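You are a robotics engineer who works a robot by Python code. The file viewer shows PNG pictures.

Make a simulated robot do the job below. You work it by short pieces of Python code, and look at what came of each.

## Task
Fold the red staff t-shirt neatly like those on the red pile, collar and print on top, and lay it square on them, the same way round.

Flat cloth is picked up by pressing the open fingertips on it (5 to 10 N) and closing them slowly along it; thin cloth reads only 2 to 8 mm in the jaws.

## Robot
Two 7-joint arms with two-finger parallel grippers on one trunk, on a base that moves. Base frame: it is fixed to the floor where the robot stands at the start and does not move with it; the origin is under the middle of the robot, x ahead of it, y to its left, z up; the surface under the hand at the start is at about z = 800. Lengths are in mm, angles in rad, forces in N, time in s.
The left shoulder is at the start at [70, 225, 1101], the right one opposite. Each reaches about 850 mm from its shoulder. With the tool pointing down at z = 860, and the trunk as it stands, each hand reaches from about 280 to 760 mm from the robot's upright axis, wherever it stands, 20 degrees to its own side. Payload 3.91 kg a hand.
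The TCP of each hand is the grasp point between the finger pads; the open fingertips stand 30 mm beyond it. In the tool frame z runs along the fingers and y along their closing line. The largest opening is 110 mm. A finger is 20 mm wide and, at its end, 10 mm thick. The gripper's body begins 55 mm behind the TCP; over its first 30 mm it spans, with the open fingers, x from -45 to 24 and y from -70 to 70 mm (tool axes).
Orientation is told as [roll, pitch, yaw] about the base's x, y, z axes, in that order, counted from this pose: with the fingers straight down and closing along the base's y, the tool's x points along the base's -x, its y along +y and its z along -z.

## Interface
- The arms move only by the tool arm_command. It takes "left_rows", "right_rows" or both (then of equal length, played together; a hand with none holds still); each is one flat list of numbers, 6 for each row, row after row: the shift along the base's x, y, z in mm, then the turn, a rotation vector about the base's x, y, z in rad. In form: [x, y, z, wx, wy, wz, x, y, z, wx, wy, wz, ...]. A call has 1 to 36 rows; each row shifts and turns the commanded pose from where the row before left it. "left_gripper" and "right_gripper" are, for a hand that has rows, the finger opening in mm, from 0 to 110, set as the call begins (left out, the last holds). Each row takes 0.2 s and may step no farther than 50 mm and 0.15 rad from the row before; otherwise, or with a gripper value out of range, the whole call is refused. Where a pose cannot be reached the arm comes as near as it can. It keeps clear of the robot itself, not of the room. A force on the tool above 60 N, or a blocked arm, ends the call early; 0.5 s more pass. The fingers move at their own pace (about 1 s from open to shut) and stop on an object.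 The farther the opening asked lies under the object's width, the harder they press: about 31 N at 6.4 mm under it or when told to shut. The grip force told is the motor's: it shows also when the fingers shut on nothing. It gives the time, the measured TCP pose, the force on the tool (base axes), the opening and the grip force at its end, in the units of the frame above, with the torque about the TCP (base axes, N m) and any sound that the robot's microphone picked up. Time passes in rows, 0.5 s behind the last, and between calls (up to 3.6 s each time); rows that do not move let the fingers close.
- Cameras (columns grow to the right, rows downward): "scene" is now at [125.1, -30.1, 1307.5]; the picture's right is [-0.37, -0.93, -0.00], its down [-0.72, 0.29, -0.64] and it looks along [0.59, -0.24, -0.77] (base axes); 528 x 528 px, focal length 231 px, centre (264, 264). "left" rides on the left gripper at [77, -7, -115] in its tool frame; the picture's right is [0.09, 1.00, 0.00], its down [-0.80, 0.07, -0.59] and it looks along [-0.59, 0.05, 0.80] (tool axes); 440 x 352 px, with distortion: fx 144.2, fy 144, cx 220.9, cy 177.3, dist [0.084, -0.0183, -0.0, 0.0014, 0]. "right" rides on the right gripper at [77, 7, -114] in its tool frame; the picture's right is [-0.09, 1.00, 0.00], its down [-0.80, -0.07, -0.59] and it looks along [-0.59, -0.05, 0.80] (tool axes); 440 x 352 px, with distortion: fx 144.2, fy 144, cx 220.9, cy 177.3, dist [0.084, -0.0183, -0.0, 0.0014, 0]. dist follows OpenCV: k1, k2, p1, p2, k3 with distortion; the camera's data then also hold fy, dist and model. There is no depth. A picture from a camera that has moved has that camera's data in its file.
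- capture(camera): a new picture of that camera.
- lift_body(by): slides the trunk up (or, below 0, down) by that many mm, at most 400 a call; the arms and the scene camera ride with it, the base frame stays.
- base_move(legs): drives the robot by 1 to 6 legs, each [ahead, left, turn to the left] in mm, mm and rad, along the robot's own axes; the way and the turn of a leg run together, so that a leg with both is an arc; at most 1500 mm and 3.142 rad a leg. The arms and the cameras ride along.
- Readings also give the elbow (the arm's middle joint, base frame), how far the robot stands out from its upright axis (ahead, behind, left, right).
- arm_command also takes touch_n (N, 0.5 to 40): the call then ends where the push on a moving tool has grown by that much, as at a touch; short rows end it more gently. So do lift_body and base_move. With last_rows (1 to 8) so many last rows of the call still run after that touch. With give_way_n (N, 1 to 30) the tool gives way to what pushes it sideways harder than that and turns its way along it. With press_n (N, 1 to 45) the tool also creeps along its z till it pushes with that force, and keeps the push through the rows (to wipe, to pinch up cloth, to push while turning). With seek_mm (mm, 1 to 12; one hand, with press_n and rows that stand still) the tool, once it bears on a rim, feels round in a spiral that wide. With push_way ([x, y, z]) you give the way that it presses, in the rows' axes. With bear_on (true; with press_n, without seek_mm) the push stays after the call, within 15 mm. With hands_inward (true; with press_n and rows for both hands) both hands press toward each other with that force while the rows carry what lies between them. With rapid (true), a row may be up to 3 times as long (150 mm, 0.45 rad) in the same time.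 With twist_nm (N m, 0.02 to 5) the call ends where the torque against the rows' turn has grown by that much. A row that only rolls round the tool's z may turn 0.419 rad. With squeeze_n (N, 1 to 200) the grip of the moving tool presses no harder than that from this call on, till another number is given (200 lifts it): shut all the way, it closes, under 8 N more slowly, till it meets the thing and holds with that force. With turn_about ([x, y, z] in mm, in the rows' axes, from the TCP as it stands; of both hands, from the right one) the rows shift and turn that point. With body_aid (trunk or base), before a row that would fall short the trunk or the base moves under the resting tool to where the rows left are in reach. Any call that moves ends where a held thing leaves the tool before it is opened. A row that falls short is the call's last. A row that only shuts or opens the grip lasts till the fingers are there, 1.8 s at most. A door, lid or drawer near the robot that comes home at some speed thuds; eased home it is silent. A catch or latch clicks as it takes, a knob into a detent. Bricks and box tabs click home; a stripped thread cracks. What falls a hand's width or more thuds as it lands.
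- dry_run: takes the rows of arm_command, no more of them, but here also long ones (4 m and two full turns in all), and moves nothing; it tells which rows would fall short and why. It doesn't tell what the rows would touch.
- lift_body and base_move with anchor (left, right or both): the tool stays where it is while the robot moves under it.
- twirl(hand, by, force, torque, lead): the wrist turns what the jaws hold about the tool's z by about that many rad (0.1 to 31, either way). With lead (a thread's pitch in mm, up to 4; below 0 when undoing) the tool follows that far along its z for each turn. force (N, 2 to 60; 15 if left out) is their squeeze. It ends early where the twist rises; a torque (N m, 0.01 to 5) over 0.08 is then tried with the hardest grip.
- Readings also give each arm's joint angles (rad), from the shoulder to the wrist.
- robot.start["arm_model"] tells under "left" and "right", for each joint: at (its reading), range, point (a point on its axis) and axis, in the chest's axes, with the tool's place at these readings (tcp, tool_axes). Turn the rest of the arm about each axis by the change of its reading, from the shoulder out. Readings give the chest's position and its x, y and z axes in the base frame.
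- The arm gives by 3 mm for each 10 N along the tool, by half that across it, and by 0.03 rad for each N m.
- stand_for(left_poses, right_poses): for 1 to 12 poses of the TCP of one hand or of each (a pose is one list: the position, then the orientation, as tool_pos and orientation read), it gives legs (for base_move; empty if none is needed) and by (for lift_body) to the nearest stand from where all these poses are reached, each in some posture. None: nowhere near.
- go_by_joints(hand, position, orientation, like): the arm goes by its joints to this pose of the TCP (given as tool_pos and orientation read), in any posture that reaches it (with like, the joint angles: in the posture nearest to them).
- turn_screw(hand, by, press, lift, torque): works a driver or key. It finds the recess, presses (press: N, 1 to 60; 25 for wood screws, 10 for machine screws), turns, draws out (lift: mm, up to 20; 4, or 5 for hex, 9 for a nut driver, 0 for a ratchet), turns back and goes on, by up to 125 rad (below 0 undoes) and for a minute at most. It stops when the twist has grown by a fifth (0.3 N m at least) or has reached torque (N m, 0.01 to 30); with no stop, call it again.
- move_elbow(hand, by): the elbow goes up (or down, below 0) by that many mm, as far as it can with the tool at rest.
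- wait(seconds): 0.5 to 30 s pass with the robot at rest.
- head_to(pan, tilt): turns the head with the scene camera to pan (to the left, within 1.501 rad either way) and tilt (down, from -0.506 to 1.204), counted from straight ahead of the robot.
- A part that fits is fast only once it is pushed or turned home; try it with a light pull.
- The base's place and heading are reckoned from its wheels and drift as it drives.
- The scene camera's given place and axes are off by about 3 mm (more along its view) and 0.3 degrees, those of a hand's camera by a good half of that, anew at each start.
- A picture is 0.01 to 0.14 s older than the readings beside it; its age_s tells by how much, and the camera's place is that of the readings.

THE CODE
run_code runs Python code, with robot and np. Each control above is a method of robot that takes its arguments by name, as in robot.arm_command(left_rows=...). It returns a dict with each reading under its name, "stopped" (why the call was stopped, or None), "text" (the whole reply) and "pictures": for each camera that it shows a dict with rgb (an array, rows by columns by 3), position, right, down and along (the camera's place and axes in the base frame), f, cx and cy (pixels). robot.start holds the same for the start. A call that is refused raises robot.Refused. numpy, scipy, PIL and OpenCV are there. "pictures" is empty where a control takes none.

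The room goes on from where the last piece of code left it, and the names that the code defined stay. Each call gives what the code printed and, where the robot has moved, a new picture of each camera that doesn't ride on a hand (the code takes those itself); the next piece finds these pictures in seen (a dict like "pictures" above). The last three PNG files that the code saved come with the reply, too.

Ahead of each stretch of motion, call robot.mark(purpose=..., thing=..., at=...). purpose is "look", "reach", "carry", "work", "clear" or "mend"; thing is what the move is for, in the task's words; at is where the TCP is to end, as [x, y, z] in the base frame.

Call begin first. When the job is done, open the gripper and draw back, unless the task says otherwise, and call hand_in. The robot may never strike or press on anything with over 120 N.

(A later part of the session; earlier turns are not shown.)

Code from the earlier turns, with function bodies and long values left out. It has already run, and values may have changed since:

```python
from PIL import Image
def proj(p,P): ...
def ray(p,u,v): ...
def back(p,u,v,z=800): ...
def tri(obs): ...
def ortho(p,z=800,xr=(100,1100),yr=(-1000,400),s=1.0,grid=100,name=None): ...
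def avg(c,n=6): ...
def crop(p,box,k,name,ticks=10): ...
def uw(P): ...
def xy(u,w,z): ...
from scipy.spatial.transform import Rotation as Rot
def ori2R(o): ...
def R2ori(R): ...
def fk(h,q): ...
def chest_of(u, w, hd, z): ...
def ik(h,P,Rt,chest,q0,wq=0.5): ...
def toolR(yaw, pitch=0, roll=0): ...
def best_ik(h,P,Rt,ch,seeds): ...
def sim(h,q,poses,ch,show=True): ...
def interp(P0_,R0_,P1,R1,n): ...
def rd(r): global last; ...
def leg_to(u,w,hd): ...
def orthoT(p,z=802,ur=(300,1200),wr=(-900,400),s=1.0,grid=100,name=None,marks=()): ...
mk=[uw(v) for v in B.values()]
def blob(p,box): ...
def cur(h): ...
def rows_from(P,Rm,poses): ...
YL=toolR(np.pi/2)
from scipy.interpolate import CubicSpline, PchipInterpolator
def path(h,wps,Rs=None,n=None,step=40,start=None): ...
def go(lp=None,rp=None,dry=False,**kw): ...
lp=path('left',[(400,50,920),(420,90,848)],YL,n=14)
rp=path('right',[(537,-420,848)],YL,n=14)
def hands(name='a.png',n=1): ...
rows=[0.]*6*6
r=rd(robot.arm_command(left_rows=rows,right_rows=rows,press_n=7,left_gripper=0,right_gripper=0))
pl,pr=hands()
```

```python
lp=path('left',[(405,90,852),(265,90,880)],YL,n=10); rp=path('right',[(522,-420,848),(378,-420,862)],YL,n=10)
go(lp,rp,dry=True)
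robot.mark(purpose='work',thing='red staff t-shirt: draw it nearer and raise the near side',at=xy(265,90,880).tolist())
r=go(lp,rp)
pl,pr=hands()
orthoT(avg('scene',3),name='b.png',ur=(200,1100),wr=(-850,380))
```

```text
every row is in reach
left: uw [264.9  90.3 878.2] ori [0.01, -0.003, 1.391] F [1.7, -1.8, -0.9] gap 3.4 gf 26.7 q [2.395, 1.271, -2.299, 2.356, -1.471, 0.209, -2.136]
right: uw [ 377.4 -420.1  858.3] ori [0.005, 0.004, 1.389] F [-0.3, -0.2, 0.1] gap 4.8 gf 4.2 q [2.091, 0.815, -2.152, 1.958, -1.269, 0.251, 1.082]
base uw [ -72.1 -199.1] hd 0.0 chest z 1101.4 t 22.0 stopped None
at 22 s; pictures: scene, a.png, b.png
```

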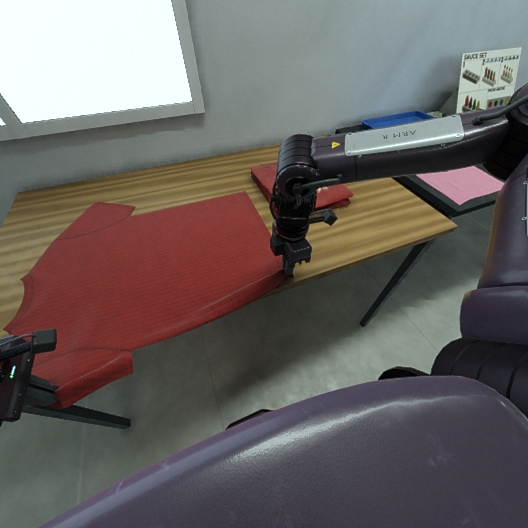

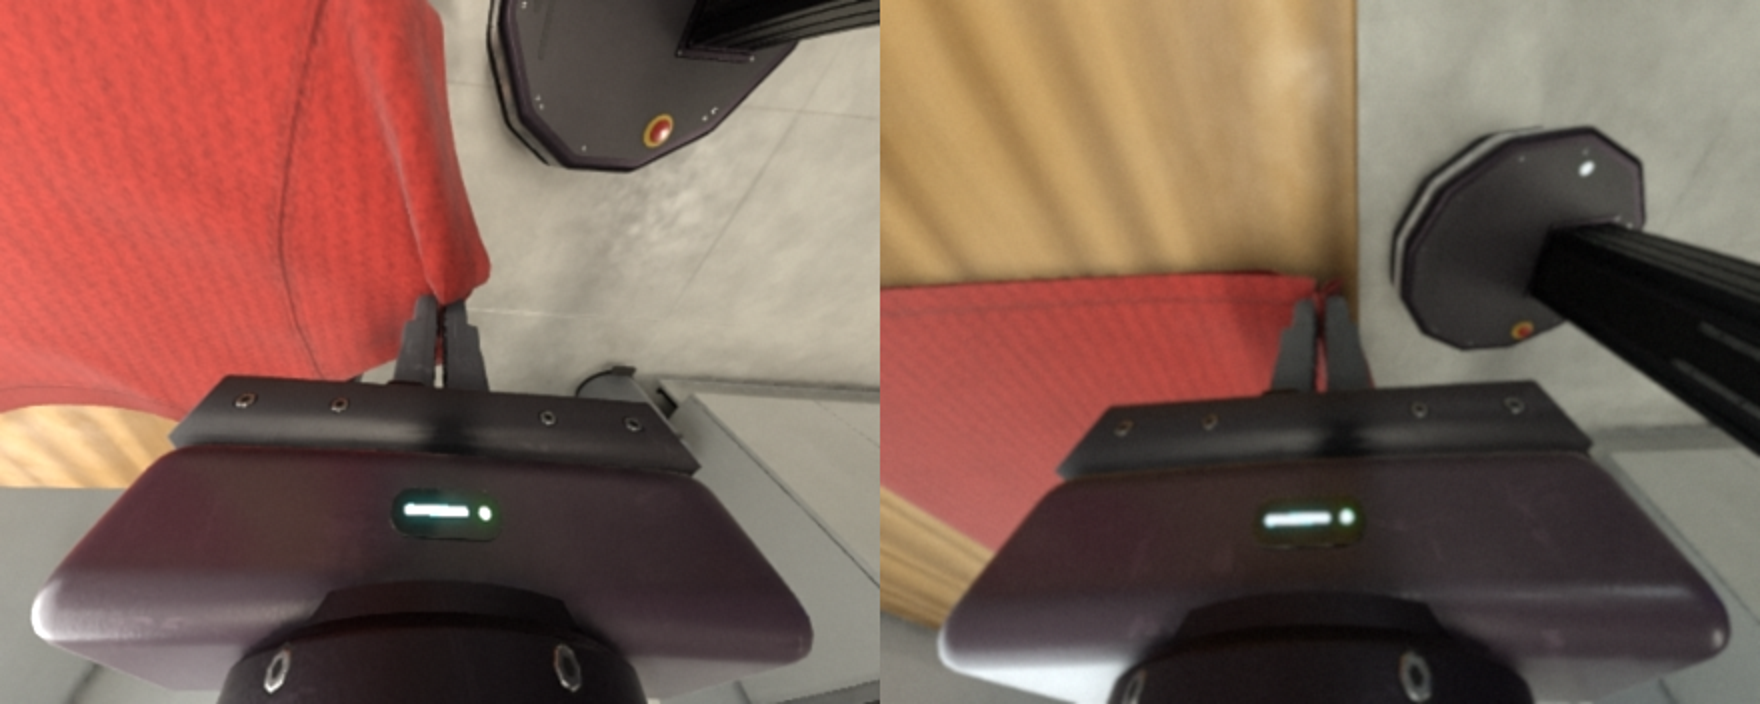

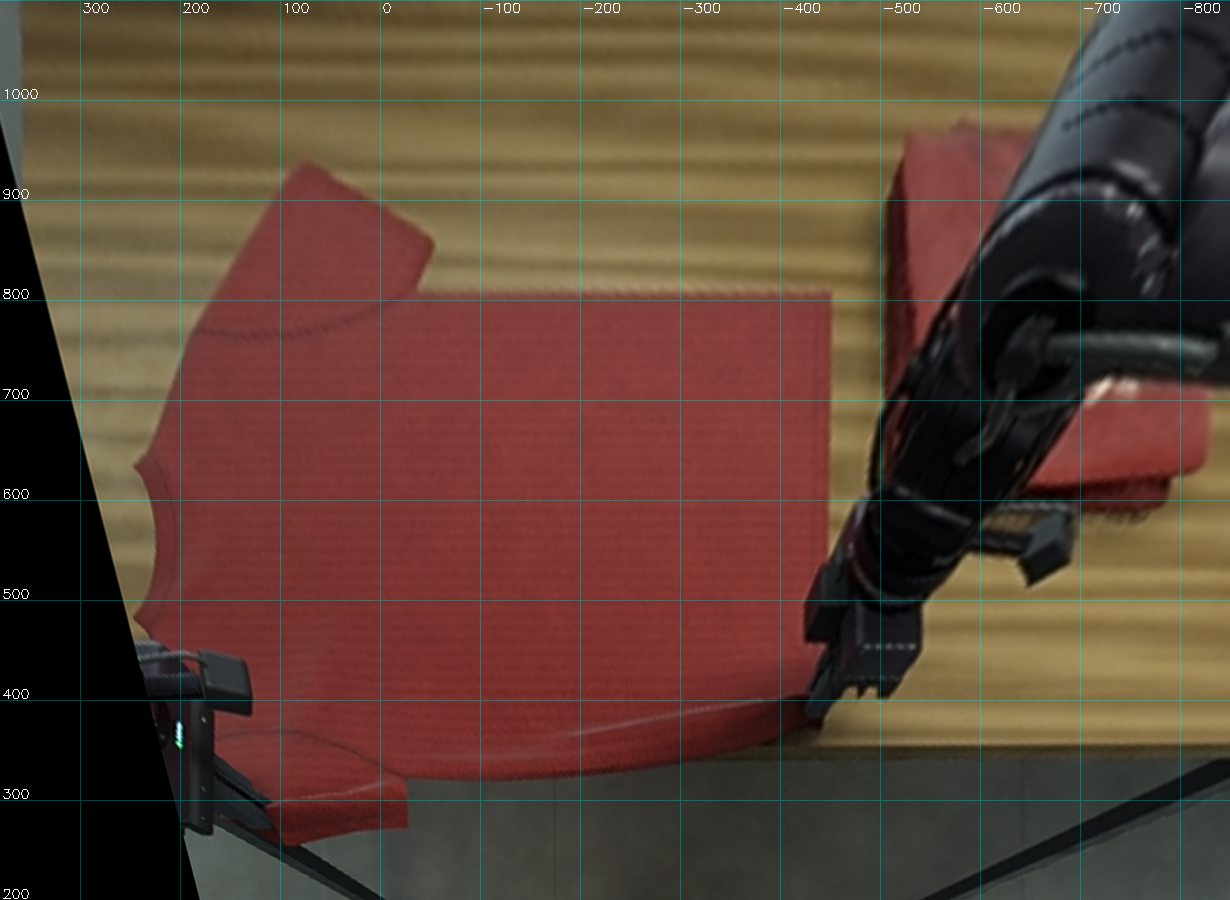

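```python
def tipP(u,w,z,Rt): return (xy(u,w,z)-30*Rt[:,2],Rt)
def arc(F,Rad,w,ph0,end,tilt,n,yaw,sgn=1,extra=10,z0=803):
    # sgn=+1: flap goes from -u to +u
    du,dz=end; ph1=np.pi-np.arctan2(dz,du); R1=np.hypot(du,dz); out=[]
    for k in range(1,n+1):
        t=k/n; s=0.6*t+0.4*(3*t*t-2*t**3); ph=ph0+(ph1-ph0)*s
        rr=Rad+(R1-Rad)*s**2+extra*np.sin(np.pi*s)**2
        Rt=toolR(yaw,sgn*tilt*s)
        out.append(tipP(F-sgn*rr*np.cos(ph),w,z0+rr*np.sin(ph),Rt))
    return out
lp=arc(421,161,90,np.arctan2(45,156),(146,24),np.radians(8),16,np.pi/2)
rp=arc(421,48,-420,np.arctan2(25,44),(34,26),np.radians(30),16,np.pi/2)
for a,b in zip(lp,rp): print(uw(a[0]+30*a[1][:,2]).round(),uw(b[0]+30*b[1][:,2]).round(),np.linalg.norm(a[0]+30*a[1][:,2]-b[0]-30*b[1][:,2]).round())
t=go(lp,rp,dry=True)
if 'every row' in t:
    robot.mark(purpose='work',thing='red staff t-shirt: fold the near side over',at=lp[-1][0].tolist())
    r=go(lp,rp)
    pl,pr=hands()
    orthoT(avg('scene',3),name='b.png',ur=(300,1000),wr=(-600,330),s=1.5,grid=50)
```

```text
[272.  90. 865.] [ 381. -420.  830.] 523.0
[281.  90. 885.] [ 384. -420.  834.] 523.0
[295.  90. 906.] [ 387. -420.  839.] 522.0
[313.  90. 927.] [ 390. -420.  845.] 522.0
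[337.  90. 946.] [ 395. -420.  850.] 522.0
[365.  90. 961.] [ 401. -420.  855.] 522.0
[397.  90. 969.] [ 409. -420.  858.] 522.0
[431.  90. 970.] [ 417. -420.  860.] 522.0
[464.  90. 964.] [ 425. -420.  859.] 522.0
[493.  90. 950.] [ 433. -420.  855.] 522.0
[518.  90. 930.] [ 439. -420.  851.] 522.0
[537.  90. 908.] [ 444. -420.  846.] 522.0
[551.  90. 885.] [ 448. -420.  841.] 522.0
[559.  90. 863.] [ 451. -420.  836.] 522.0
[565.  90. 844.] [ 453. -420.  832.] 522.0
[567.  90. 827.] [ 455. -420.  829.] 522.0
left hand would fall short: row 15 (row 15: joint 3, 5 at its end (1 is at the shoulder); short by 21.0 mm and 0.017 rad; another posture of the arm reaches the last pose; with body_aid the robot looks for a place from which the rows are in reach)
right hand would fall short: row 14, 15, 16 (row 14: joint 3, 5 at its end (1 is at the shoulder); short by 7.0 mm and 0.035 rad; the last pose is in reach with the trunk moved by 150.0 mm; with body_aid the robot looks for a place from which the rows are in reach)
at 22 s; pictures: scene
```

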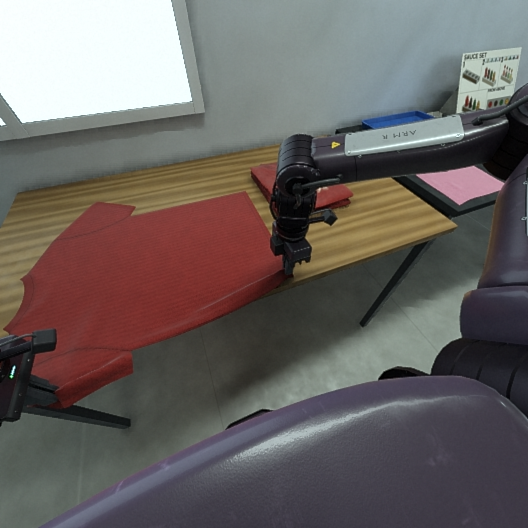

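```python
for tl,tr in ((0,22),(0,18),(0,14),(-4,10)):
    lp=arc(421,161,90,np.arctan2(45,156),(146,24),np.radians(tl),16,np.pi/2)
    rp=arc(421,48,-420,np.arctan2(25,44),(34,26),np.radians(tr),16,np.pi/2)
    t=go(lp,rp,dry=True)
    if 'every row' in t: break
print(tl,tr)
if 'every row' in t:
    robot.mark(purpose='work',thing='red staff t-shirt: fold the near side over',at=lp[-1][0].tolist())
    r=go(lp,rp)
    pl,pr=hands()
    orthoT(avg('scene',3),name='b.png',ur=(300,1000),wr=(-600,330),s=1.5,grid=50)
```

```text
every row is in reach
0 22
left: uw [566.9  89.9 856.5] ori [-0.003, -0.005, 1.391] F [0.4, -0.1, -0.2] gap 3.4 gf 26.3 q [1.915, 0.382, -2.377, 0.953, -1.18, 0.632, -2.578]
right: uw [ 466.8 -420.7  856.9] ori [0.388, -0.002, 1.398] F [-0.1, 1.0, 0.4] gap 4.8 gf 5.1 q [1.986, 0.216, -2.538, 1.122, -1.316, 1.002, 0.635]
base uw [ -72.1 -199.1] hd 0.0 chest z 1101.9 t 26.2 stopped None
at 26 s; pictures: scene, a.png, b.png
```

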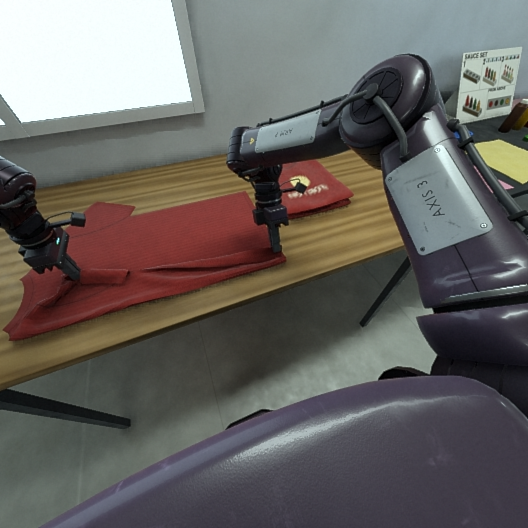

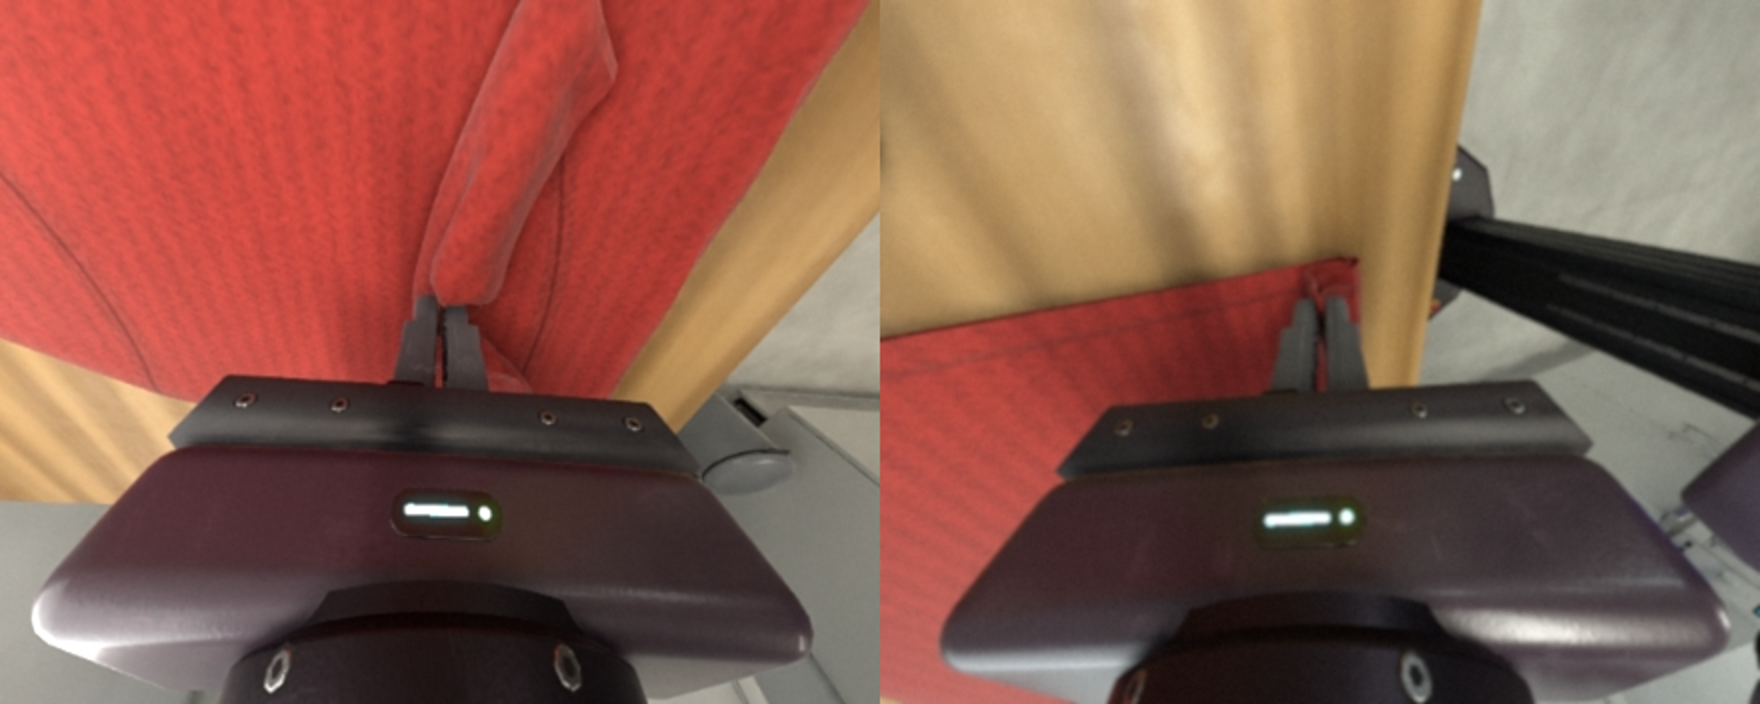

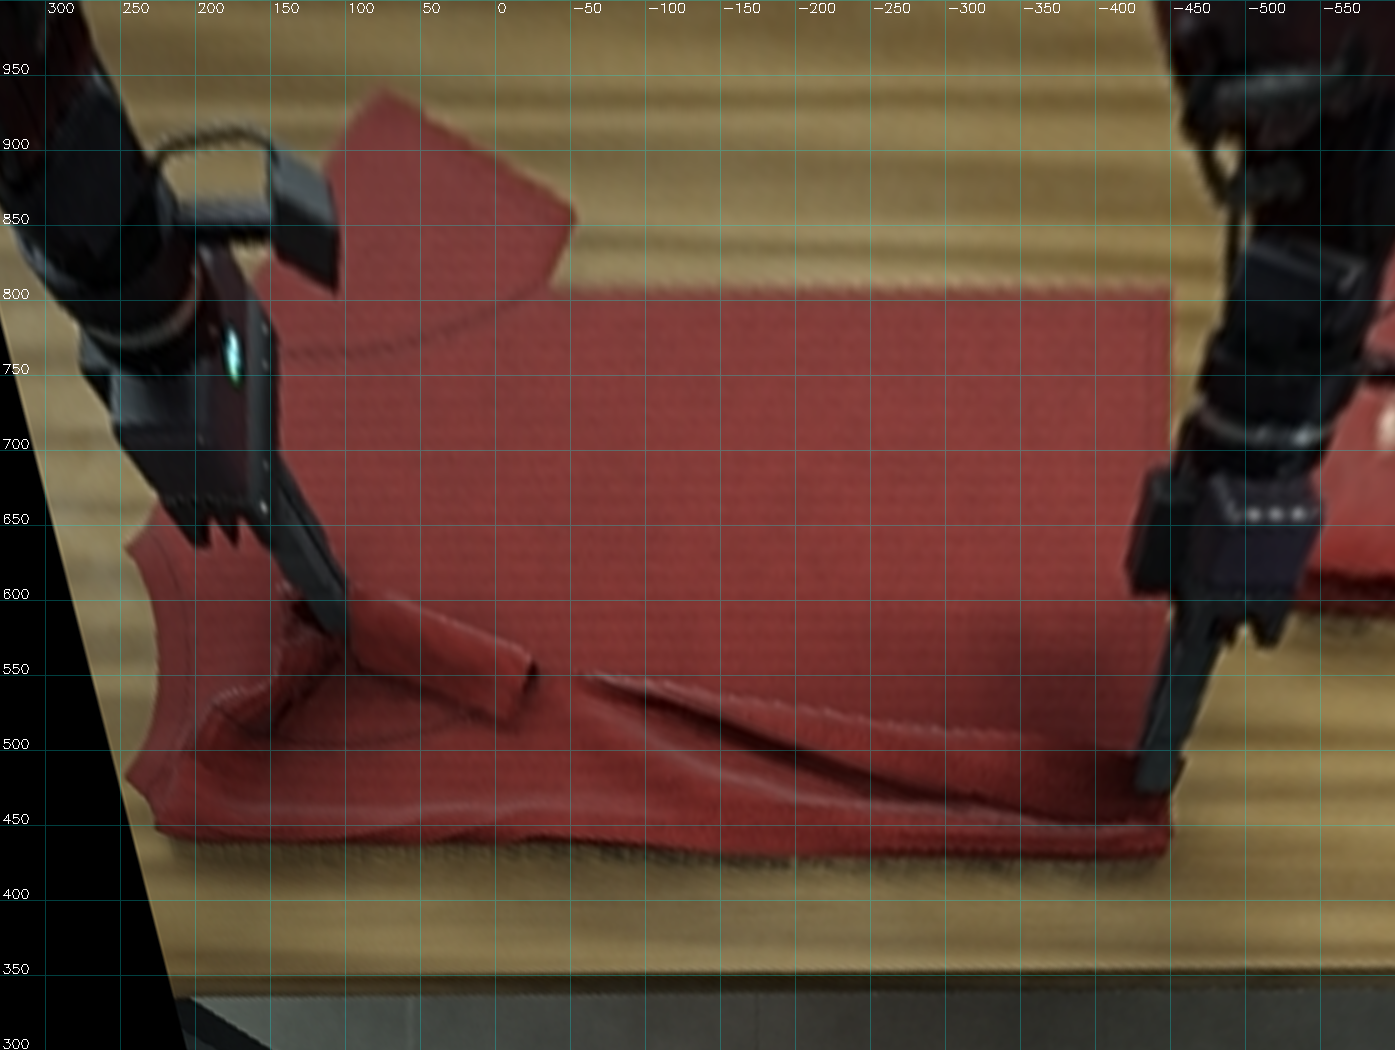

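```python
a=orthoT(pl,z=810,ur=(350,700),wr=(-100,260),s=2,grid=50); b=orthoT(pr,z=810,ur=(350,700),wr=(-520,-160),s=2,grid=50)
Image.fromarray(np.hstack([a,b])).save('a.png')
crop(pr,(300,60,440,320),4,'b.png',20)
for px in [(401,248),(420,225),(439,213),(439,290),(439,205),(439,150)]:
    d=ray(pr,*px); o=uw(pr['position'])-[-72,-199,0]; d=uw(d)
    print(px,[ (o+d*(xx-o[0])/d[0]).round() for xx in (140,60,-70)])
```

```text
(401, 248) [array([140.,  86., 930.]), array([ 60., 157., 923.]), array([-70., 271., 913.])]
(420, 225) [array([140.,   8., 922.]), array([ 60.,  64., 915.]), array([-70., 155., 902.])]
(439, 213) [array([140., -35., 927.]), array([ 60.,  14., 920.]), array([-70.,  92., 908.])]
(439, 290) [array([ 140.,  122., 1006.]), array([  60.,  199., 1014.]), array([ -70.,  324., 1026.])]
(439, 205) [array([140., -49., 919.]), array([ 60.,  -4., 911.]), array([-70.,  71., 898.])]
(439, 150) [array([ 140., -142.,  872.]), array([  60., -114.,  855.]), array([-70., -67., 827.])]
at 26 s; pictures: a.png, b.png
```

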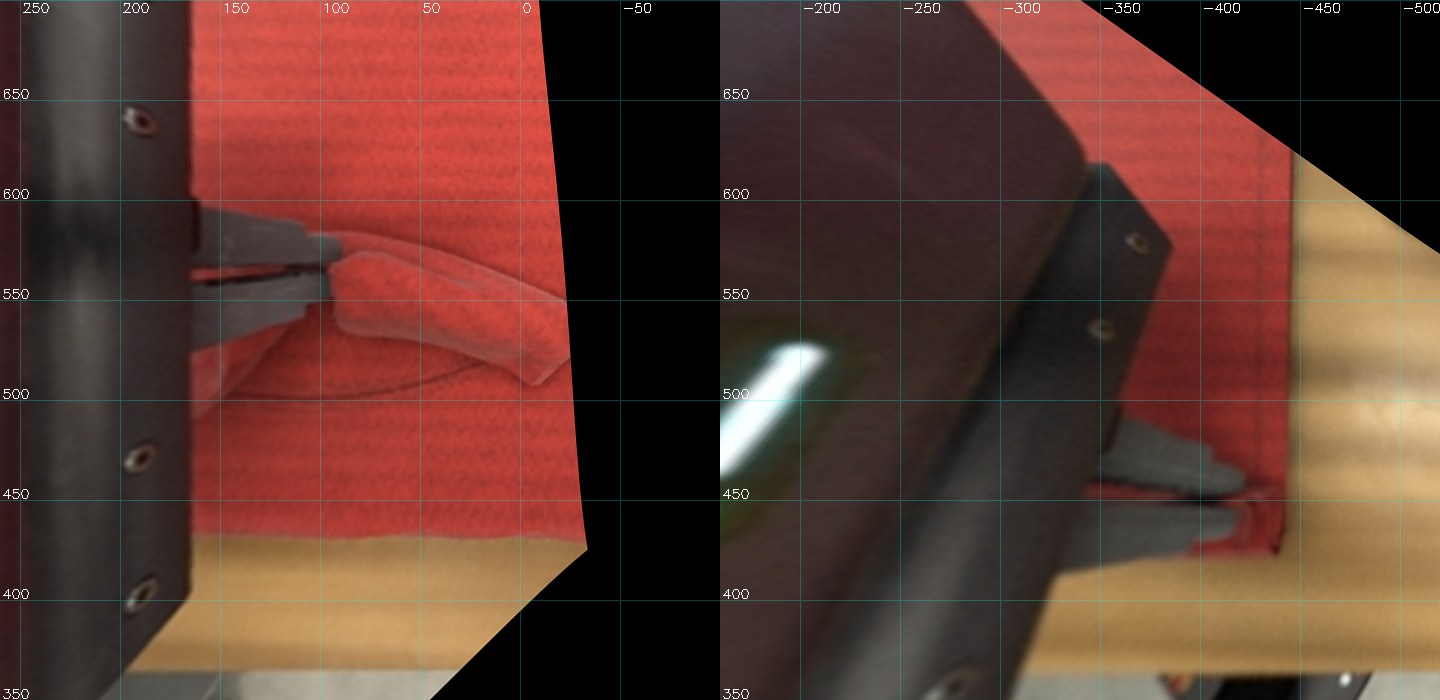

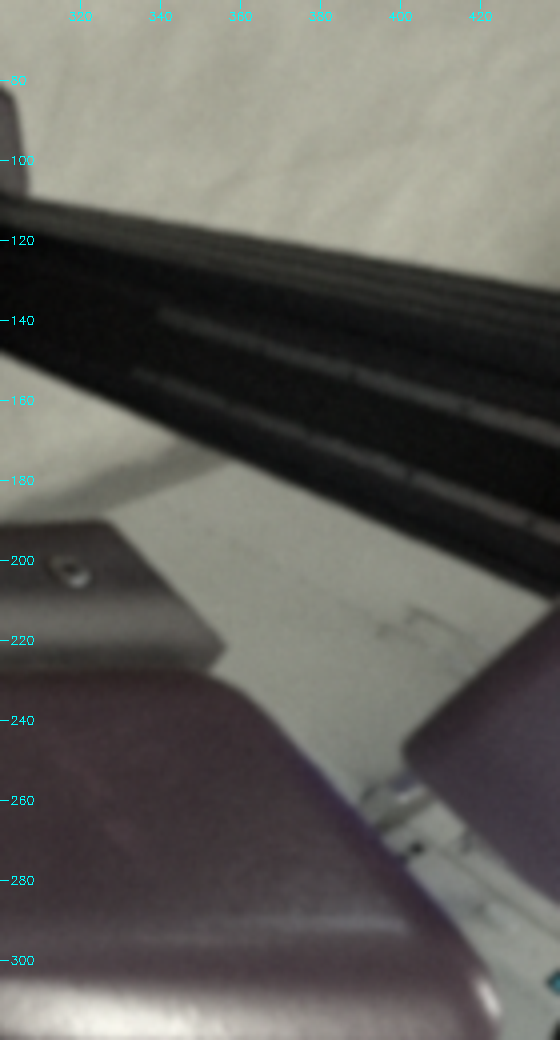

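```python
def tip(h):
    P,Rm=cur(h); return uw(P+30*Rm[:,2])
def stroke(h,yaw,keys,hold=2):
    # keys: list of (u,w,z,pitch_deg,nrows), fingertip coordinates
    P,Rm=cur(h); t0=tip(h); zt=uw(Rm[:,2]); p0=np.degrees(np.arctan2(-zt[0],-zt[2]))
    a=np.r_[t0,p0]; out=[(P,Rm)]*hold
    for k in keys:
        b=np.array(k[:4],float)
        for i in range(1,k[4]+1):
            c=a+(b-a)*i/k[4]; out.append(tipP(*c[:3],toolR(yaw,np.radians(c[3]))))
        a=b
    return out
lp=stroke('left',np.pi/2,[(650,85,822,-20,7),(675,85,850,-24,2),(690,85,900,-26,2)])
rp=stroke('right',np.pi/2,[(540,-420,822,0,7),(570,-420,850,-5,2),(590,-420,900,-8,2)])
t=go(lp,rp,dry=True)
if 'every row' in t:
    robot.mark(purpose='clear',thing='red staff t-shirt: let go of the near side and unroll its edge',at=lp[-1][0].tolist())
    r=go(lp,rp,left_gripper=28,right_gripper=28)
    pl,pr=hands()
    orthoT(avg('scene',3),name='b.png',ur=(300,1000),wr=(-600,330),s=1.5,grid=50)
```

```text
every row is in reach
left: uw [676.4  85.  927.2] ori [-0.45, 0.0, 1.393] F [-0.4, -0.2, -0.5] gap 28.3 gf 0.0 q [1.946, 0.398, -2.281, 0.869, -0.916, 0.387, -2.51]
right: uw [ 585.8 -419.9  929.5] ori [-0.138, 0.0, 1.395] F [-0.6, -0.7, 1.7] gap 27.7 gf 0.1 q [2.042, 0.337, -2.269, 1.049, -1.206, 0.555, 0.707]
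base uw [ -72.1 -199.1] hd 0.0 chest z 1101.0 t 34.9 stopped None
at 35 s; pictures: scene, a.png, b.png
```

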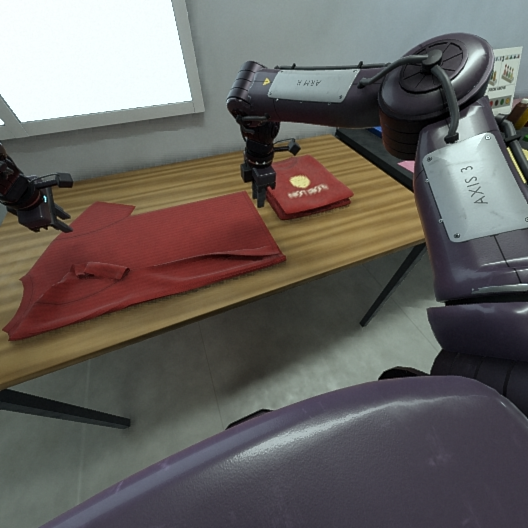

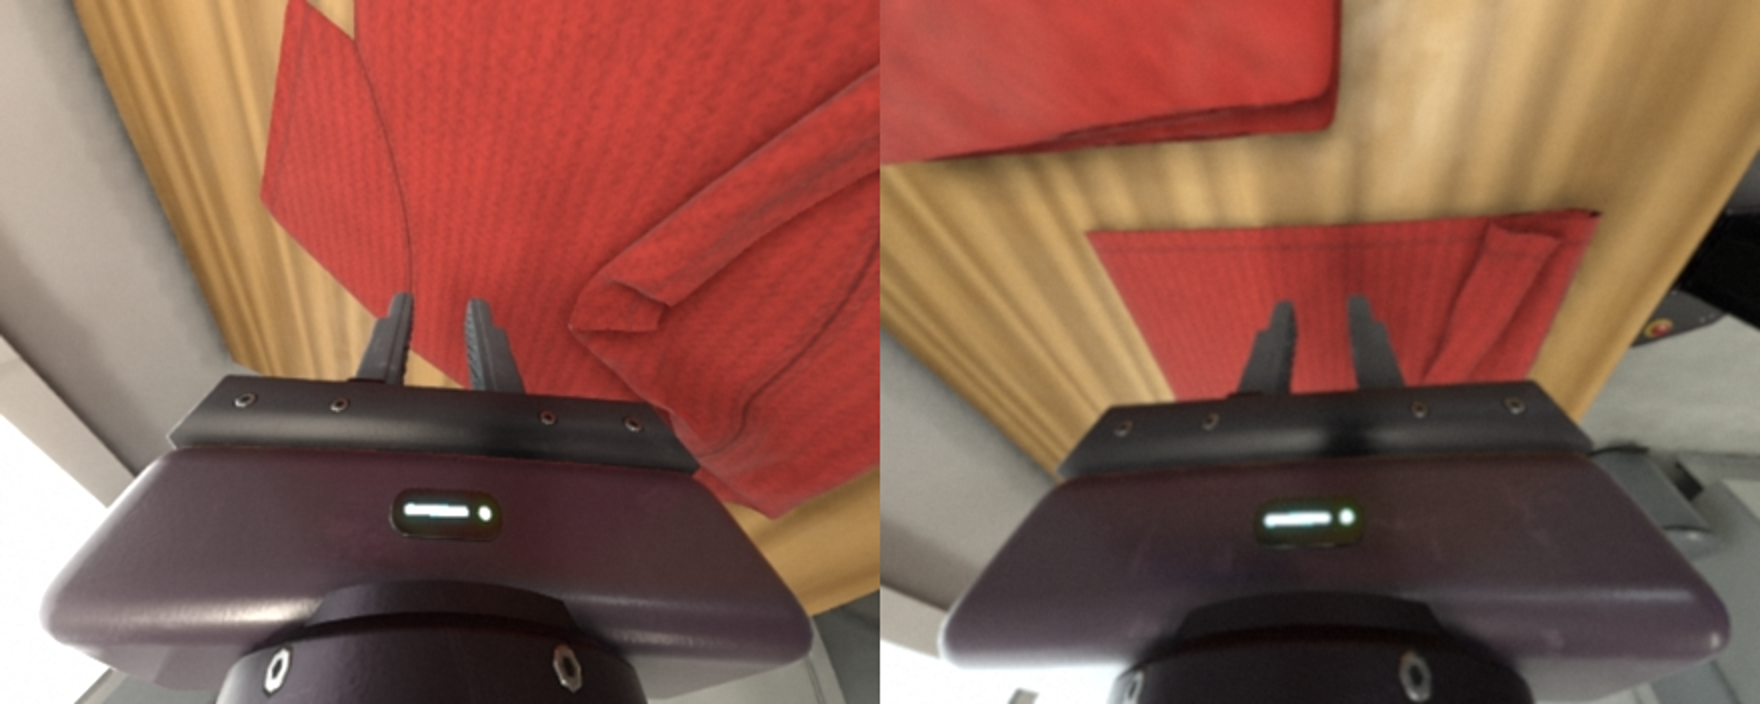

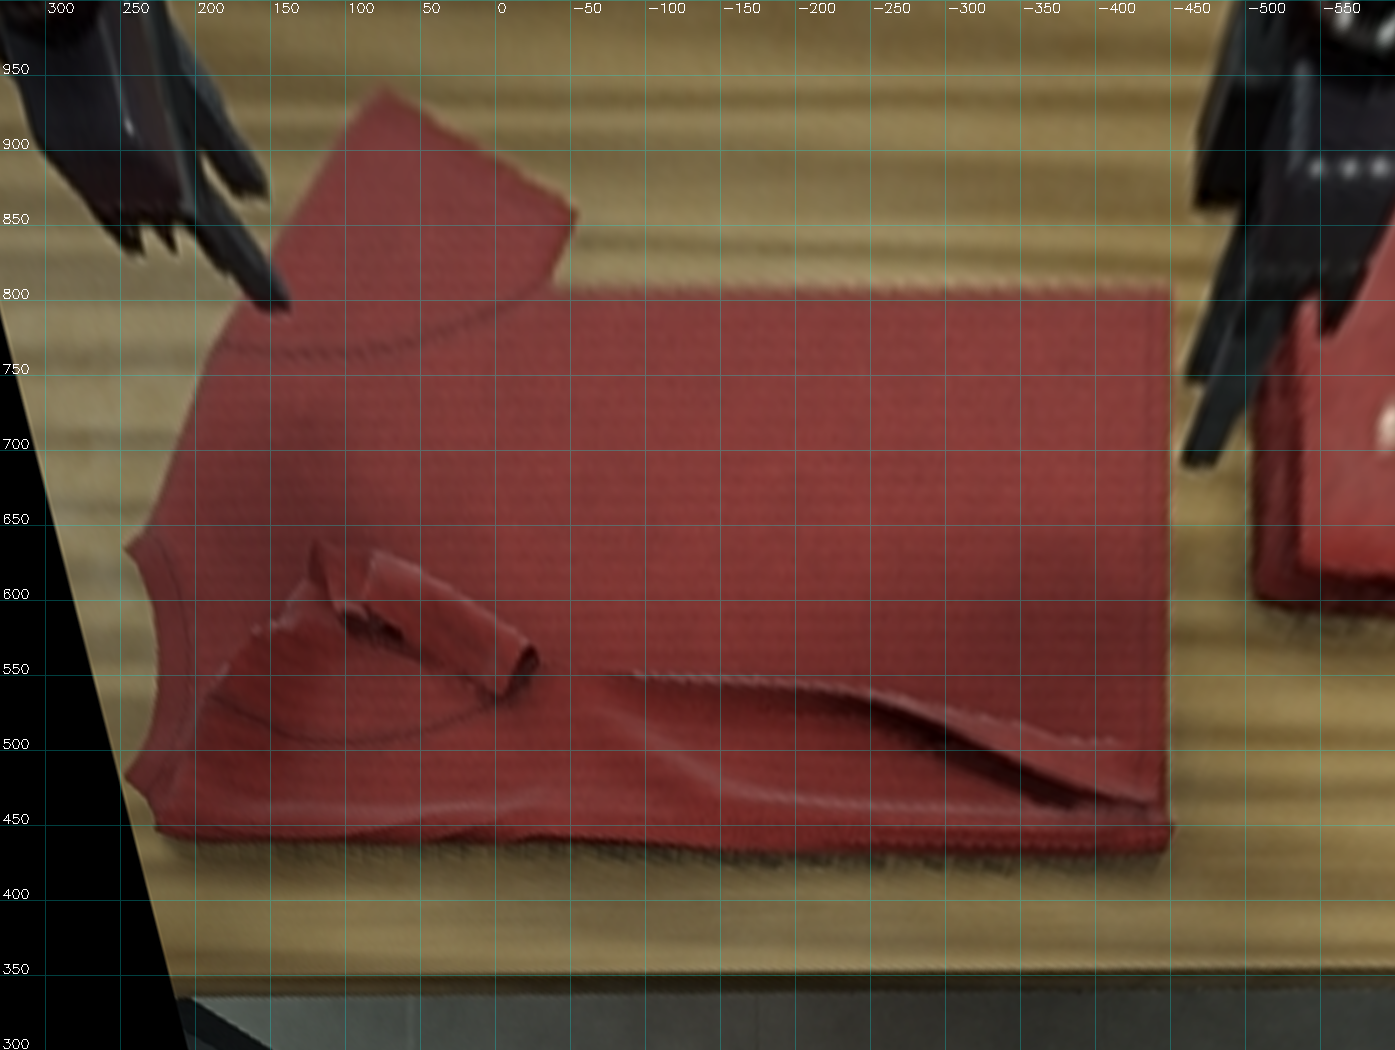

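```python
pl=avg('left',5);pr=avg('right',5);ps=avg('scene',5)
crop(pl,(260,20,440,270),5,'a.png',20)
crop(pr,(240,80,380,210),7,'b.png',20)
crop(ps,(0,230,300,350),5,'c.png',20)
```

```text
at 35 s; pictures: a.png, b.png, c.png
```

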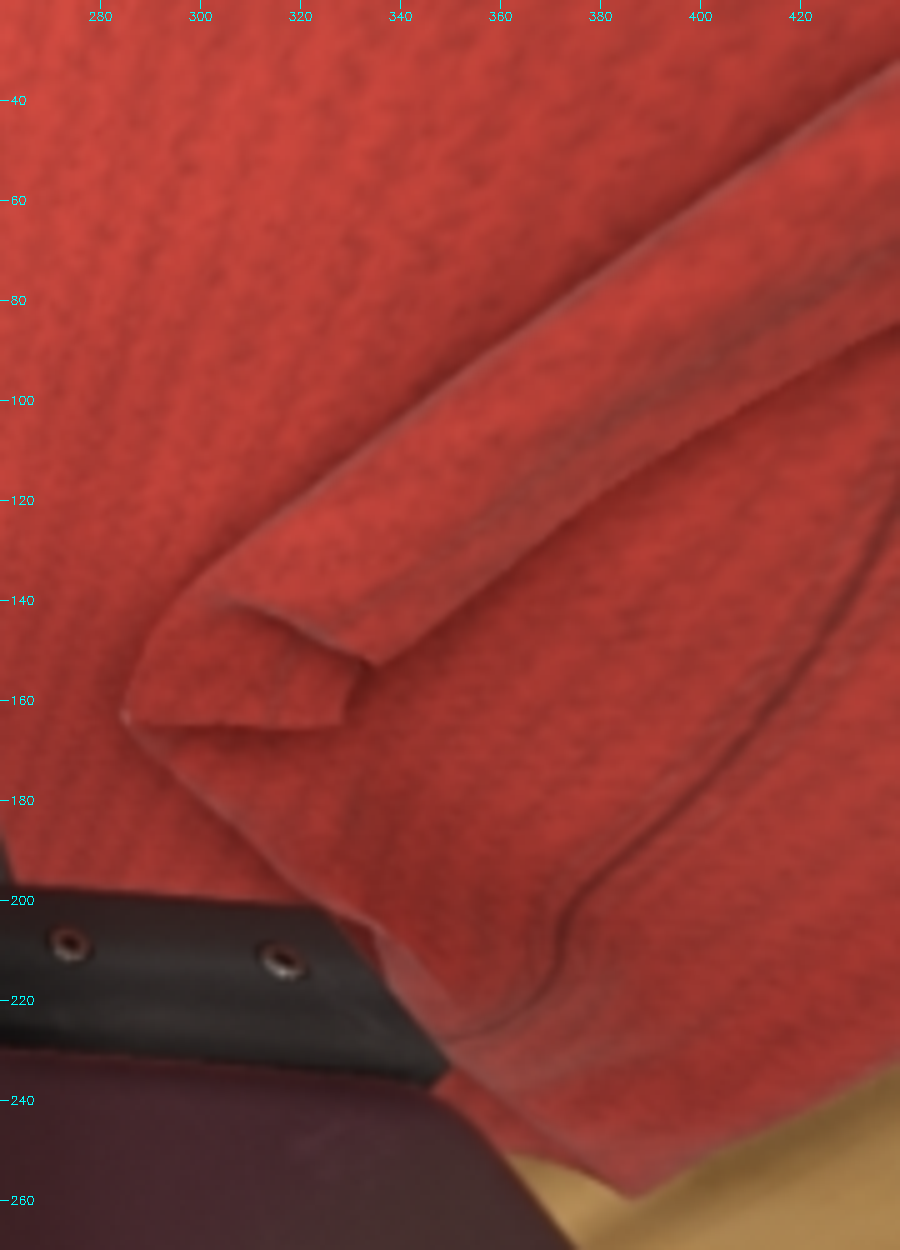

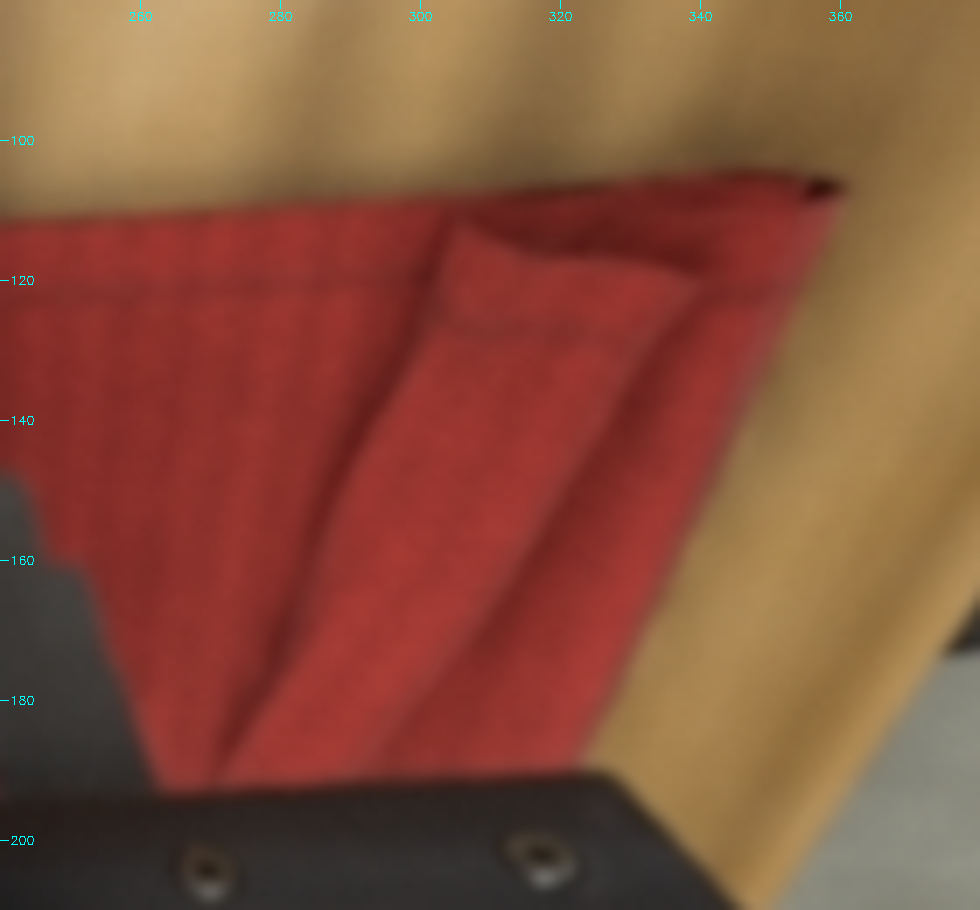

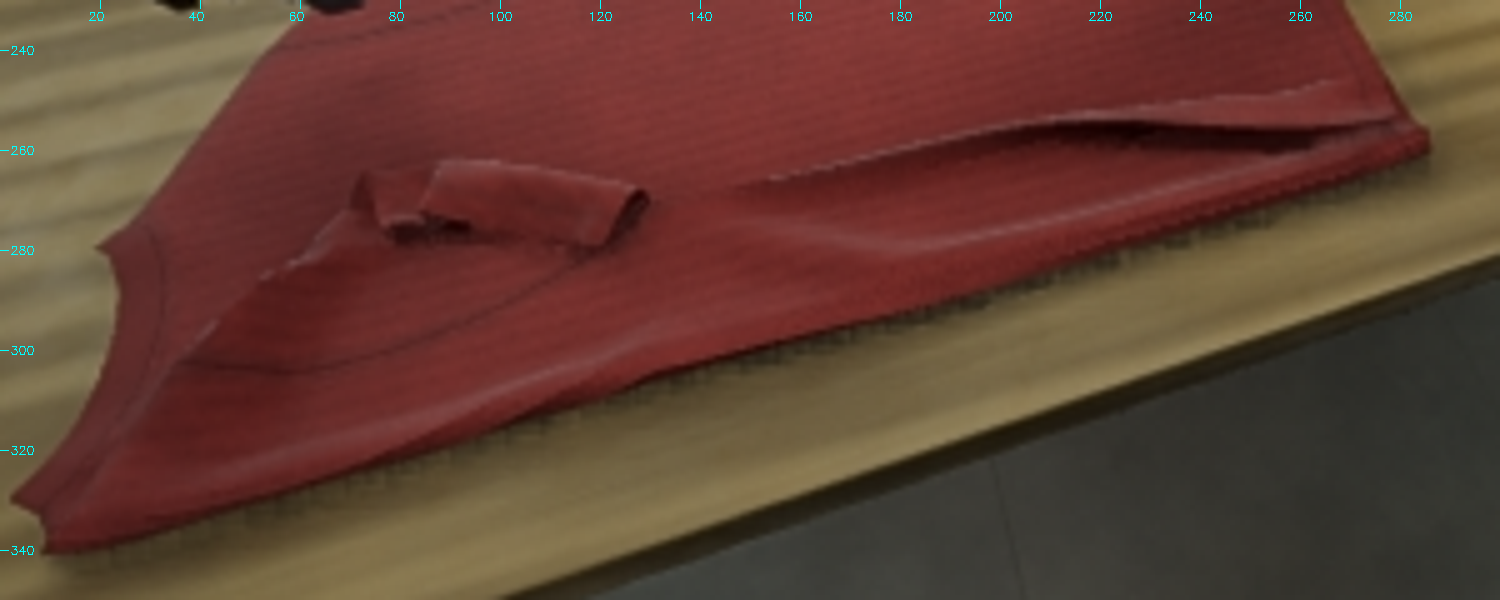

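```python
for nm,o in {'hem free':[(pr,339.5,121),(ps,278.5,254)],'hem back':[(pr,306,112),(ps,269,245.5)],'hem fold':[(pr,360.5,106.5),(ps,286,258)],
 'cuff tip':[(pl,328.5,165),(ps,79,278)],'cuff kink':[(pl,335,153),(ps,85,273.5)],'cuff back':[(pl,285,163.5),(ps,72,266)],'shoulder fold':[(pl,387,259.5),(ps,9,340)]}.items():
    X,e=tri(o); print(nm,uw(X).round(1),np.round(e,1).tolist())
a=orthoT(pl,z=818,ur=(400,700),wr=(-100,260),s=2,grid=50); b=orthoT(pr,z=818,ur=(400,700),wr=(-520,-160),s=2,grid=50)
c=orthoT(ps,z=818,ur=(400,700),wr=(-460,260),s=2,grid=50)
Image.fromarray(np.vstack([np.hstack([a,b]),c])).save('a.png')
```

```text
hem free [ 446.1 -426.7  823.8] [[0.4, -0.4], [-0.2, -0.0]]
hem back [ 489.4 -428.1  813.9] [[-5.9, 8.0], [3.6, 0.4]]
hem fold [ 428.1 -441.4  819.8] [[0.8, -0.8], [-0.4, -0.0]]
cuff tip [570.5  96.8 813.5] [[0.9, -3.3], [-2.2, 0.2]]
cuff kink [573.5  78.2 820.3] [[0.8, -3.0], [-1.7, 0.2]]
cuff back [619.3 113.5 815.9] [[0.2, -0.7], [-0.6, 0.0]]
shoulder fold [441.7 220.3 812.8] [[0.6, -1.9], [-2.0, -0.1]]
at 35 s; pictures: a.png
```

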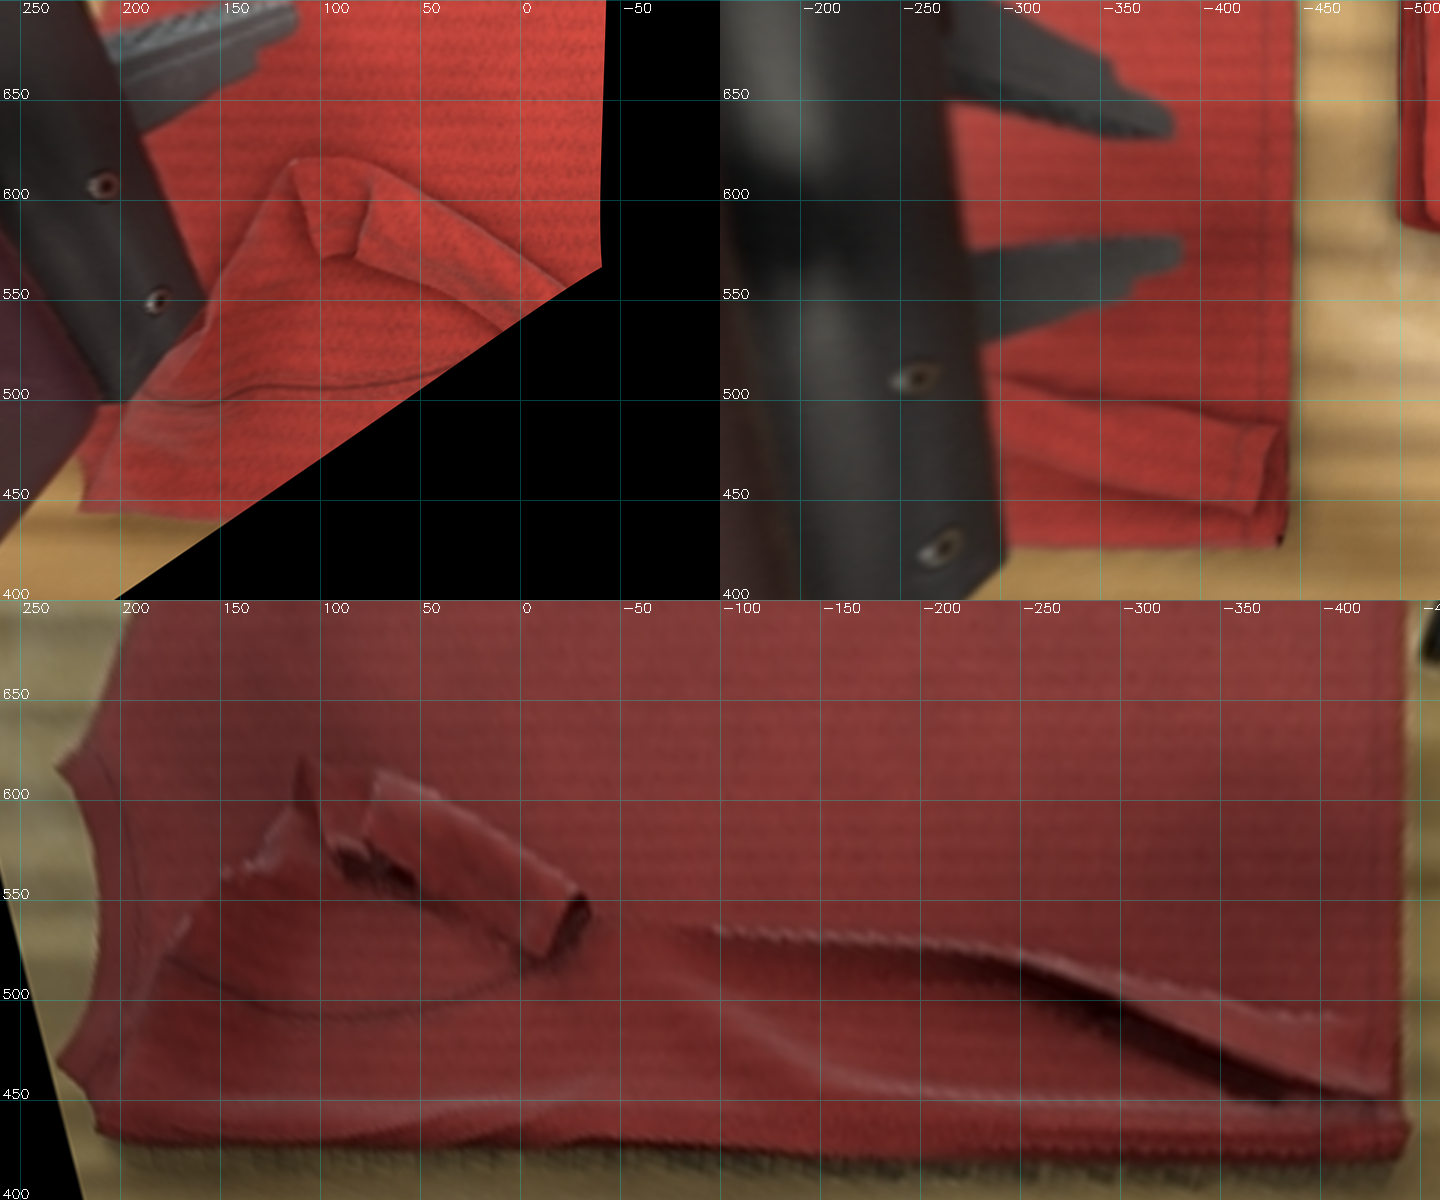

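```python
def flow(h,yaw,keys):
    # keys: (u,w,z,pitch_deg,rows) of the fingertip; smooth through them
    P,Rm=cur(h); t0=tip(h); zt=uw(Rm[:,2]); p0=np.degrees(np.arctan2(-zt[0],-zt[2]))
    K=np.array([np.r_[t0,p0]]+[k[:4] for k in keys],float); T=np.r_[0,np.cumsum([k[4] for k in keys])]
    sp=PchipInterpolator(T,K)
    return [tipP(*sp(i)[:3],toolR(yaw,np.radians(sp(i)[3]))) for i in range(1,T[-1]+1)]
lp=flow('left',np.pi/2,[(535,70,850,-5,5),(528,70,811,-5,3),(590,52,810,-12,5),(655,30,811,-21,5),(680,30,850,-24,2),(690,45,900,-26,2)])
rp=flow('right',np.pi/2,[(470,-275,850,0,5),(463,-265,810,0,3),(500,-355,809,0,5),(555,-420,809,0,5),(580,-425,850,-4,2),(595,-425,900,-8,2)])
t=go(lp,rp,dry=True)
if 'every row' in t:
    robot.mark(purpose='mend',thing='red staff t-shirt: brush the curled cuff and hem flat',at=lp[17][0].tolist())
    r=go(lp,rp,left_gripper=0,right_gripper=0)
    pl,pr=hands()
    orthoT(avg('scene',3),name='b.png',z=808,ur=(300,1000),wr=(-600,330),s=1.5,grid=50)
```

```text
every row is in reach
Traceback (most recent call last):
  File "code23", line 13, in <module>
    r=go(lp,rp,left_gripper=0,right_gripper=0)
  File "code13", line 24, in go
    return rd(robot.arm_command(**a,**kw))
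              ~~~~~~~~~~~~~~~~~^^^^^^^^^^
Refused: row 1 steps farther than a row can; nothing moved
at 35 s; pictures: scene
```

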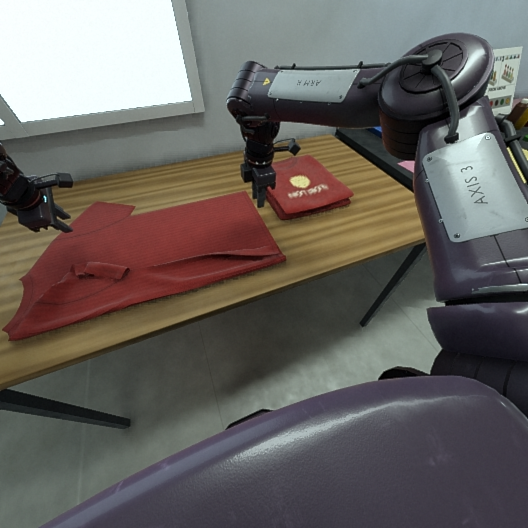

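```python
from scipy.interpolate import CubicHermiteSpline
def spl(T,K):
    d=PchipInterpolator(T,K).derivative()(T); d[0]*=0.3; d[-1]*=0.5
    return CubicHermiteSpline(T,K,d)
def flow(h,yaw,keys):
    P,Rm=cur(h); t0=tip(h); zt=uw(Rm[:,2]); p0=np.degrees(np.arctan2(-zt[0],-zt[2]))
    K=np.array([np.r_[t0,p0]]+[k[:4] for k in keys],float); T=np.r_[0,np.cumsum([k[4] for k in keys])]
    sp=spl(T,K)
    return [tipP(*sp(i)[:3],toolR(yaw,np.radians(sp(i)[3]))) for i in range(1,T[-1]+1)]
def mx(h,p):
    r=np.array(rows_from(*cur(h),p)).reshape(-1,6); return np.linalg.norm(r[:,:3],axis=1).max().round(1),np.linalg.norm(r[:,3:],axis=1).max().round(3)
lp=flow('left',np.pi/2,[(535,70,850,-5,7),(528,70,811,-5,3),(590,52,810,-12,5),(655,30,811,-21,5),(680,30,850,-24,2),(690,45,900,-26,2)])
rp=flow('right',np.pi/2,[(470,-275,850,0,7),(463,-265,810,0,3),(500,-355,809,0,5),(555,-420,809,0,5),(580,-425,850,-4,2),(595,-425,900,-8,2)])
print(mx('left',lp),mx('right',rp))
t=go(lp,rp,dry=True)
if 'every row' in t:
    robot.mark(purpose='mend',thing='red staff t-shirt: brush the curled cuff and hem flat',at=lp[19][0].tolist())
    r=go(lp,rp,left_gripper=0,right_gripper=0)
    pl,pr=hands()
    orthoT(avg('scene',3),name='b.png',z=808,ur=(300,1000),wr=(-600,330),s=1.5,grid=50)
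```

```text
(np.float64(28.4), np.float64(0.071)) (np.float64(35.7), np.float64(0.044))
every row is in reach
left: uw [676.8  45.1 925.8] ori [-0.461, 0.0, 1.391] F [-0.3, 0.0, 0.5] gap 0.0 gf 22.1 q [1.918, 0.363, -2.187, 0.887, -0.967, 0.304, -2.491]
right: uw [ 590.7 -425.4  929.2] ori [-0.14, 0.002, 1.391] F [-0.3, -0.2, 1.4] gap 0.0 gf 24.1 q [2.009, 0.342, -2.218, 0.998, -1.251, 0.522, 0.654]
base uw [ -72.1 -199.1] hd 0.0 chest z 1101.4 t 40.2 stopped None
at 40 s; pictures: scene, a.png, b.png
```

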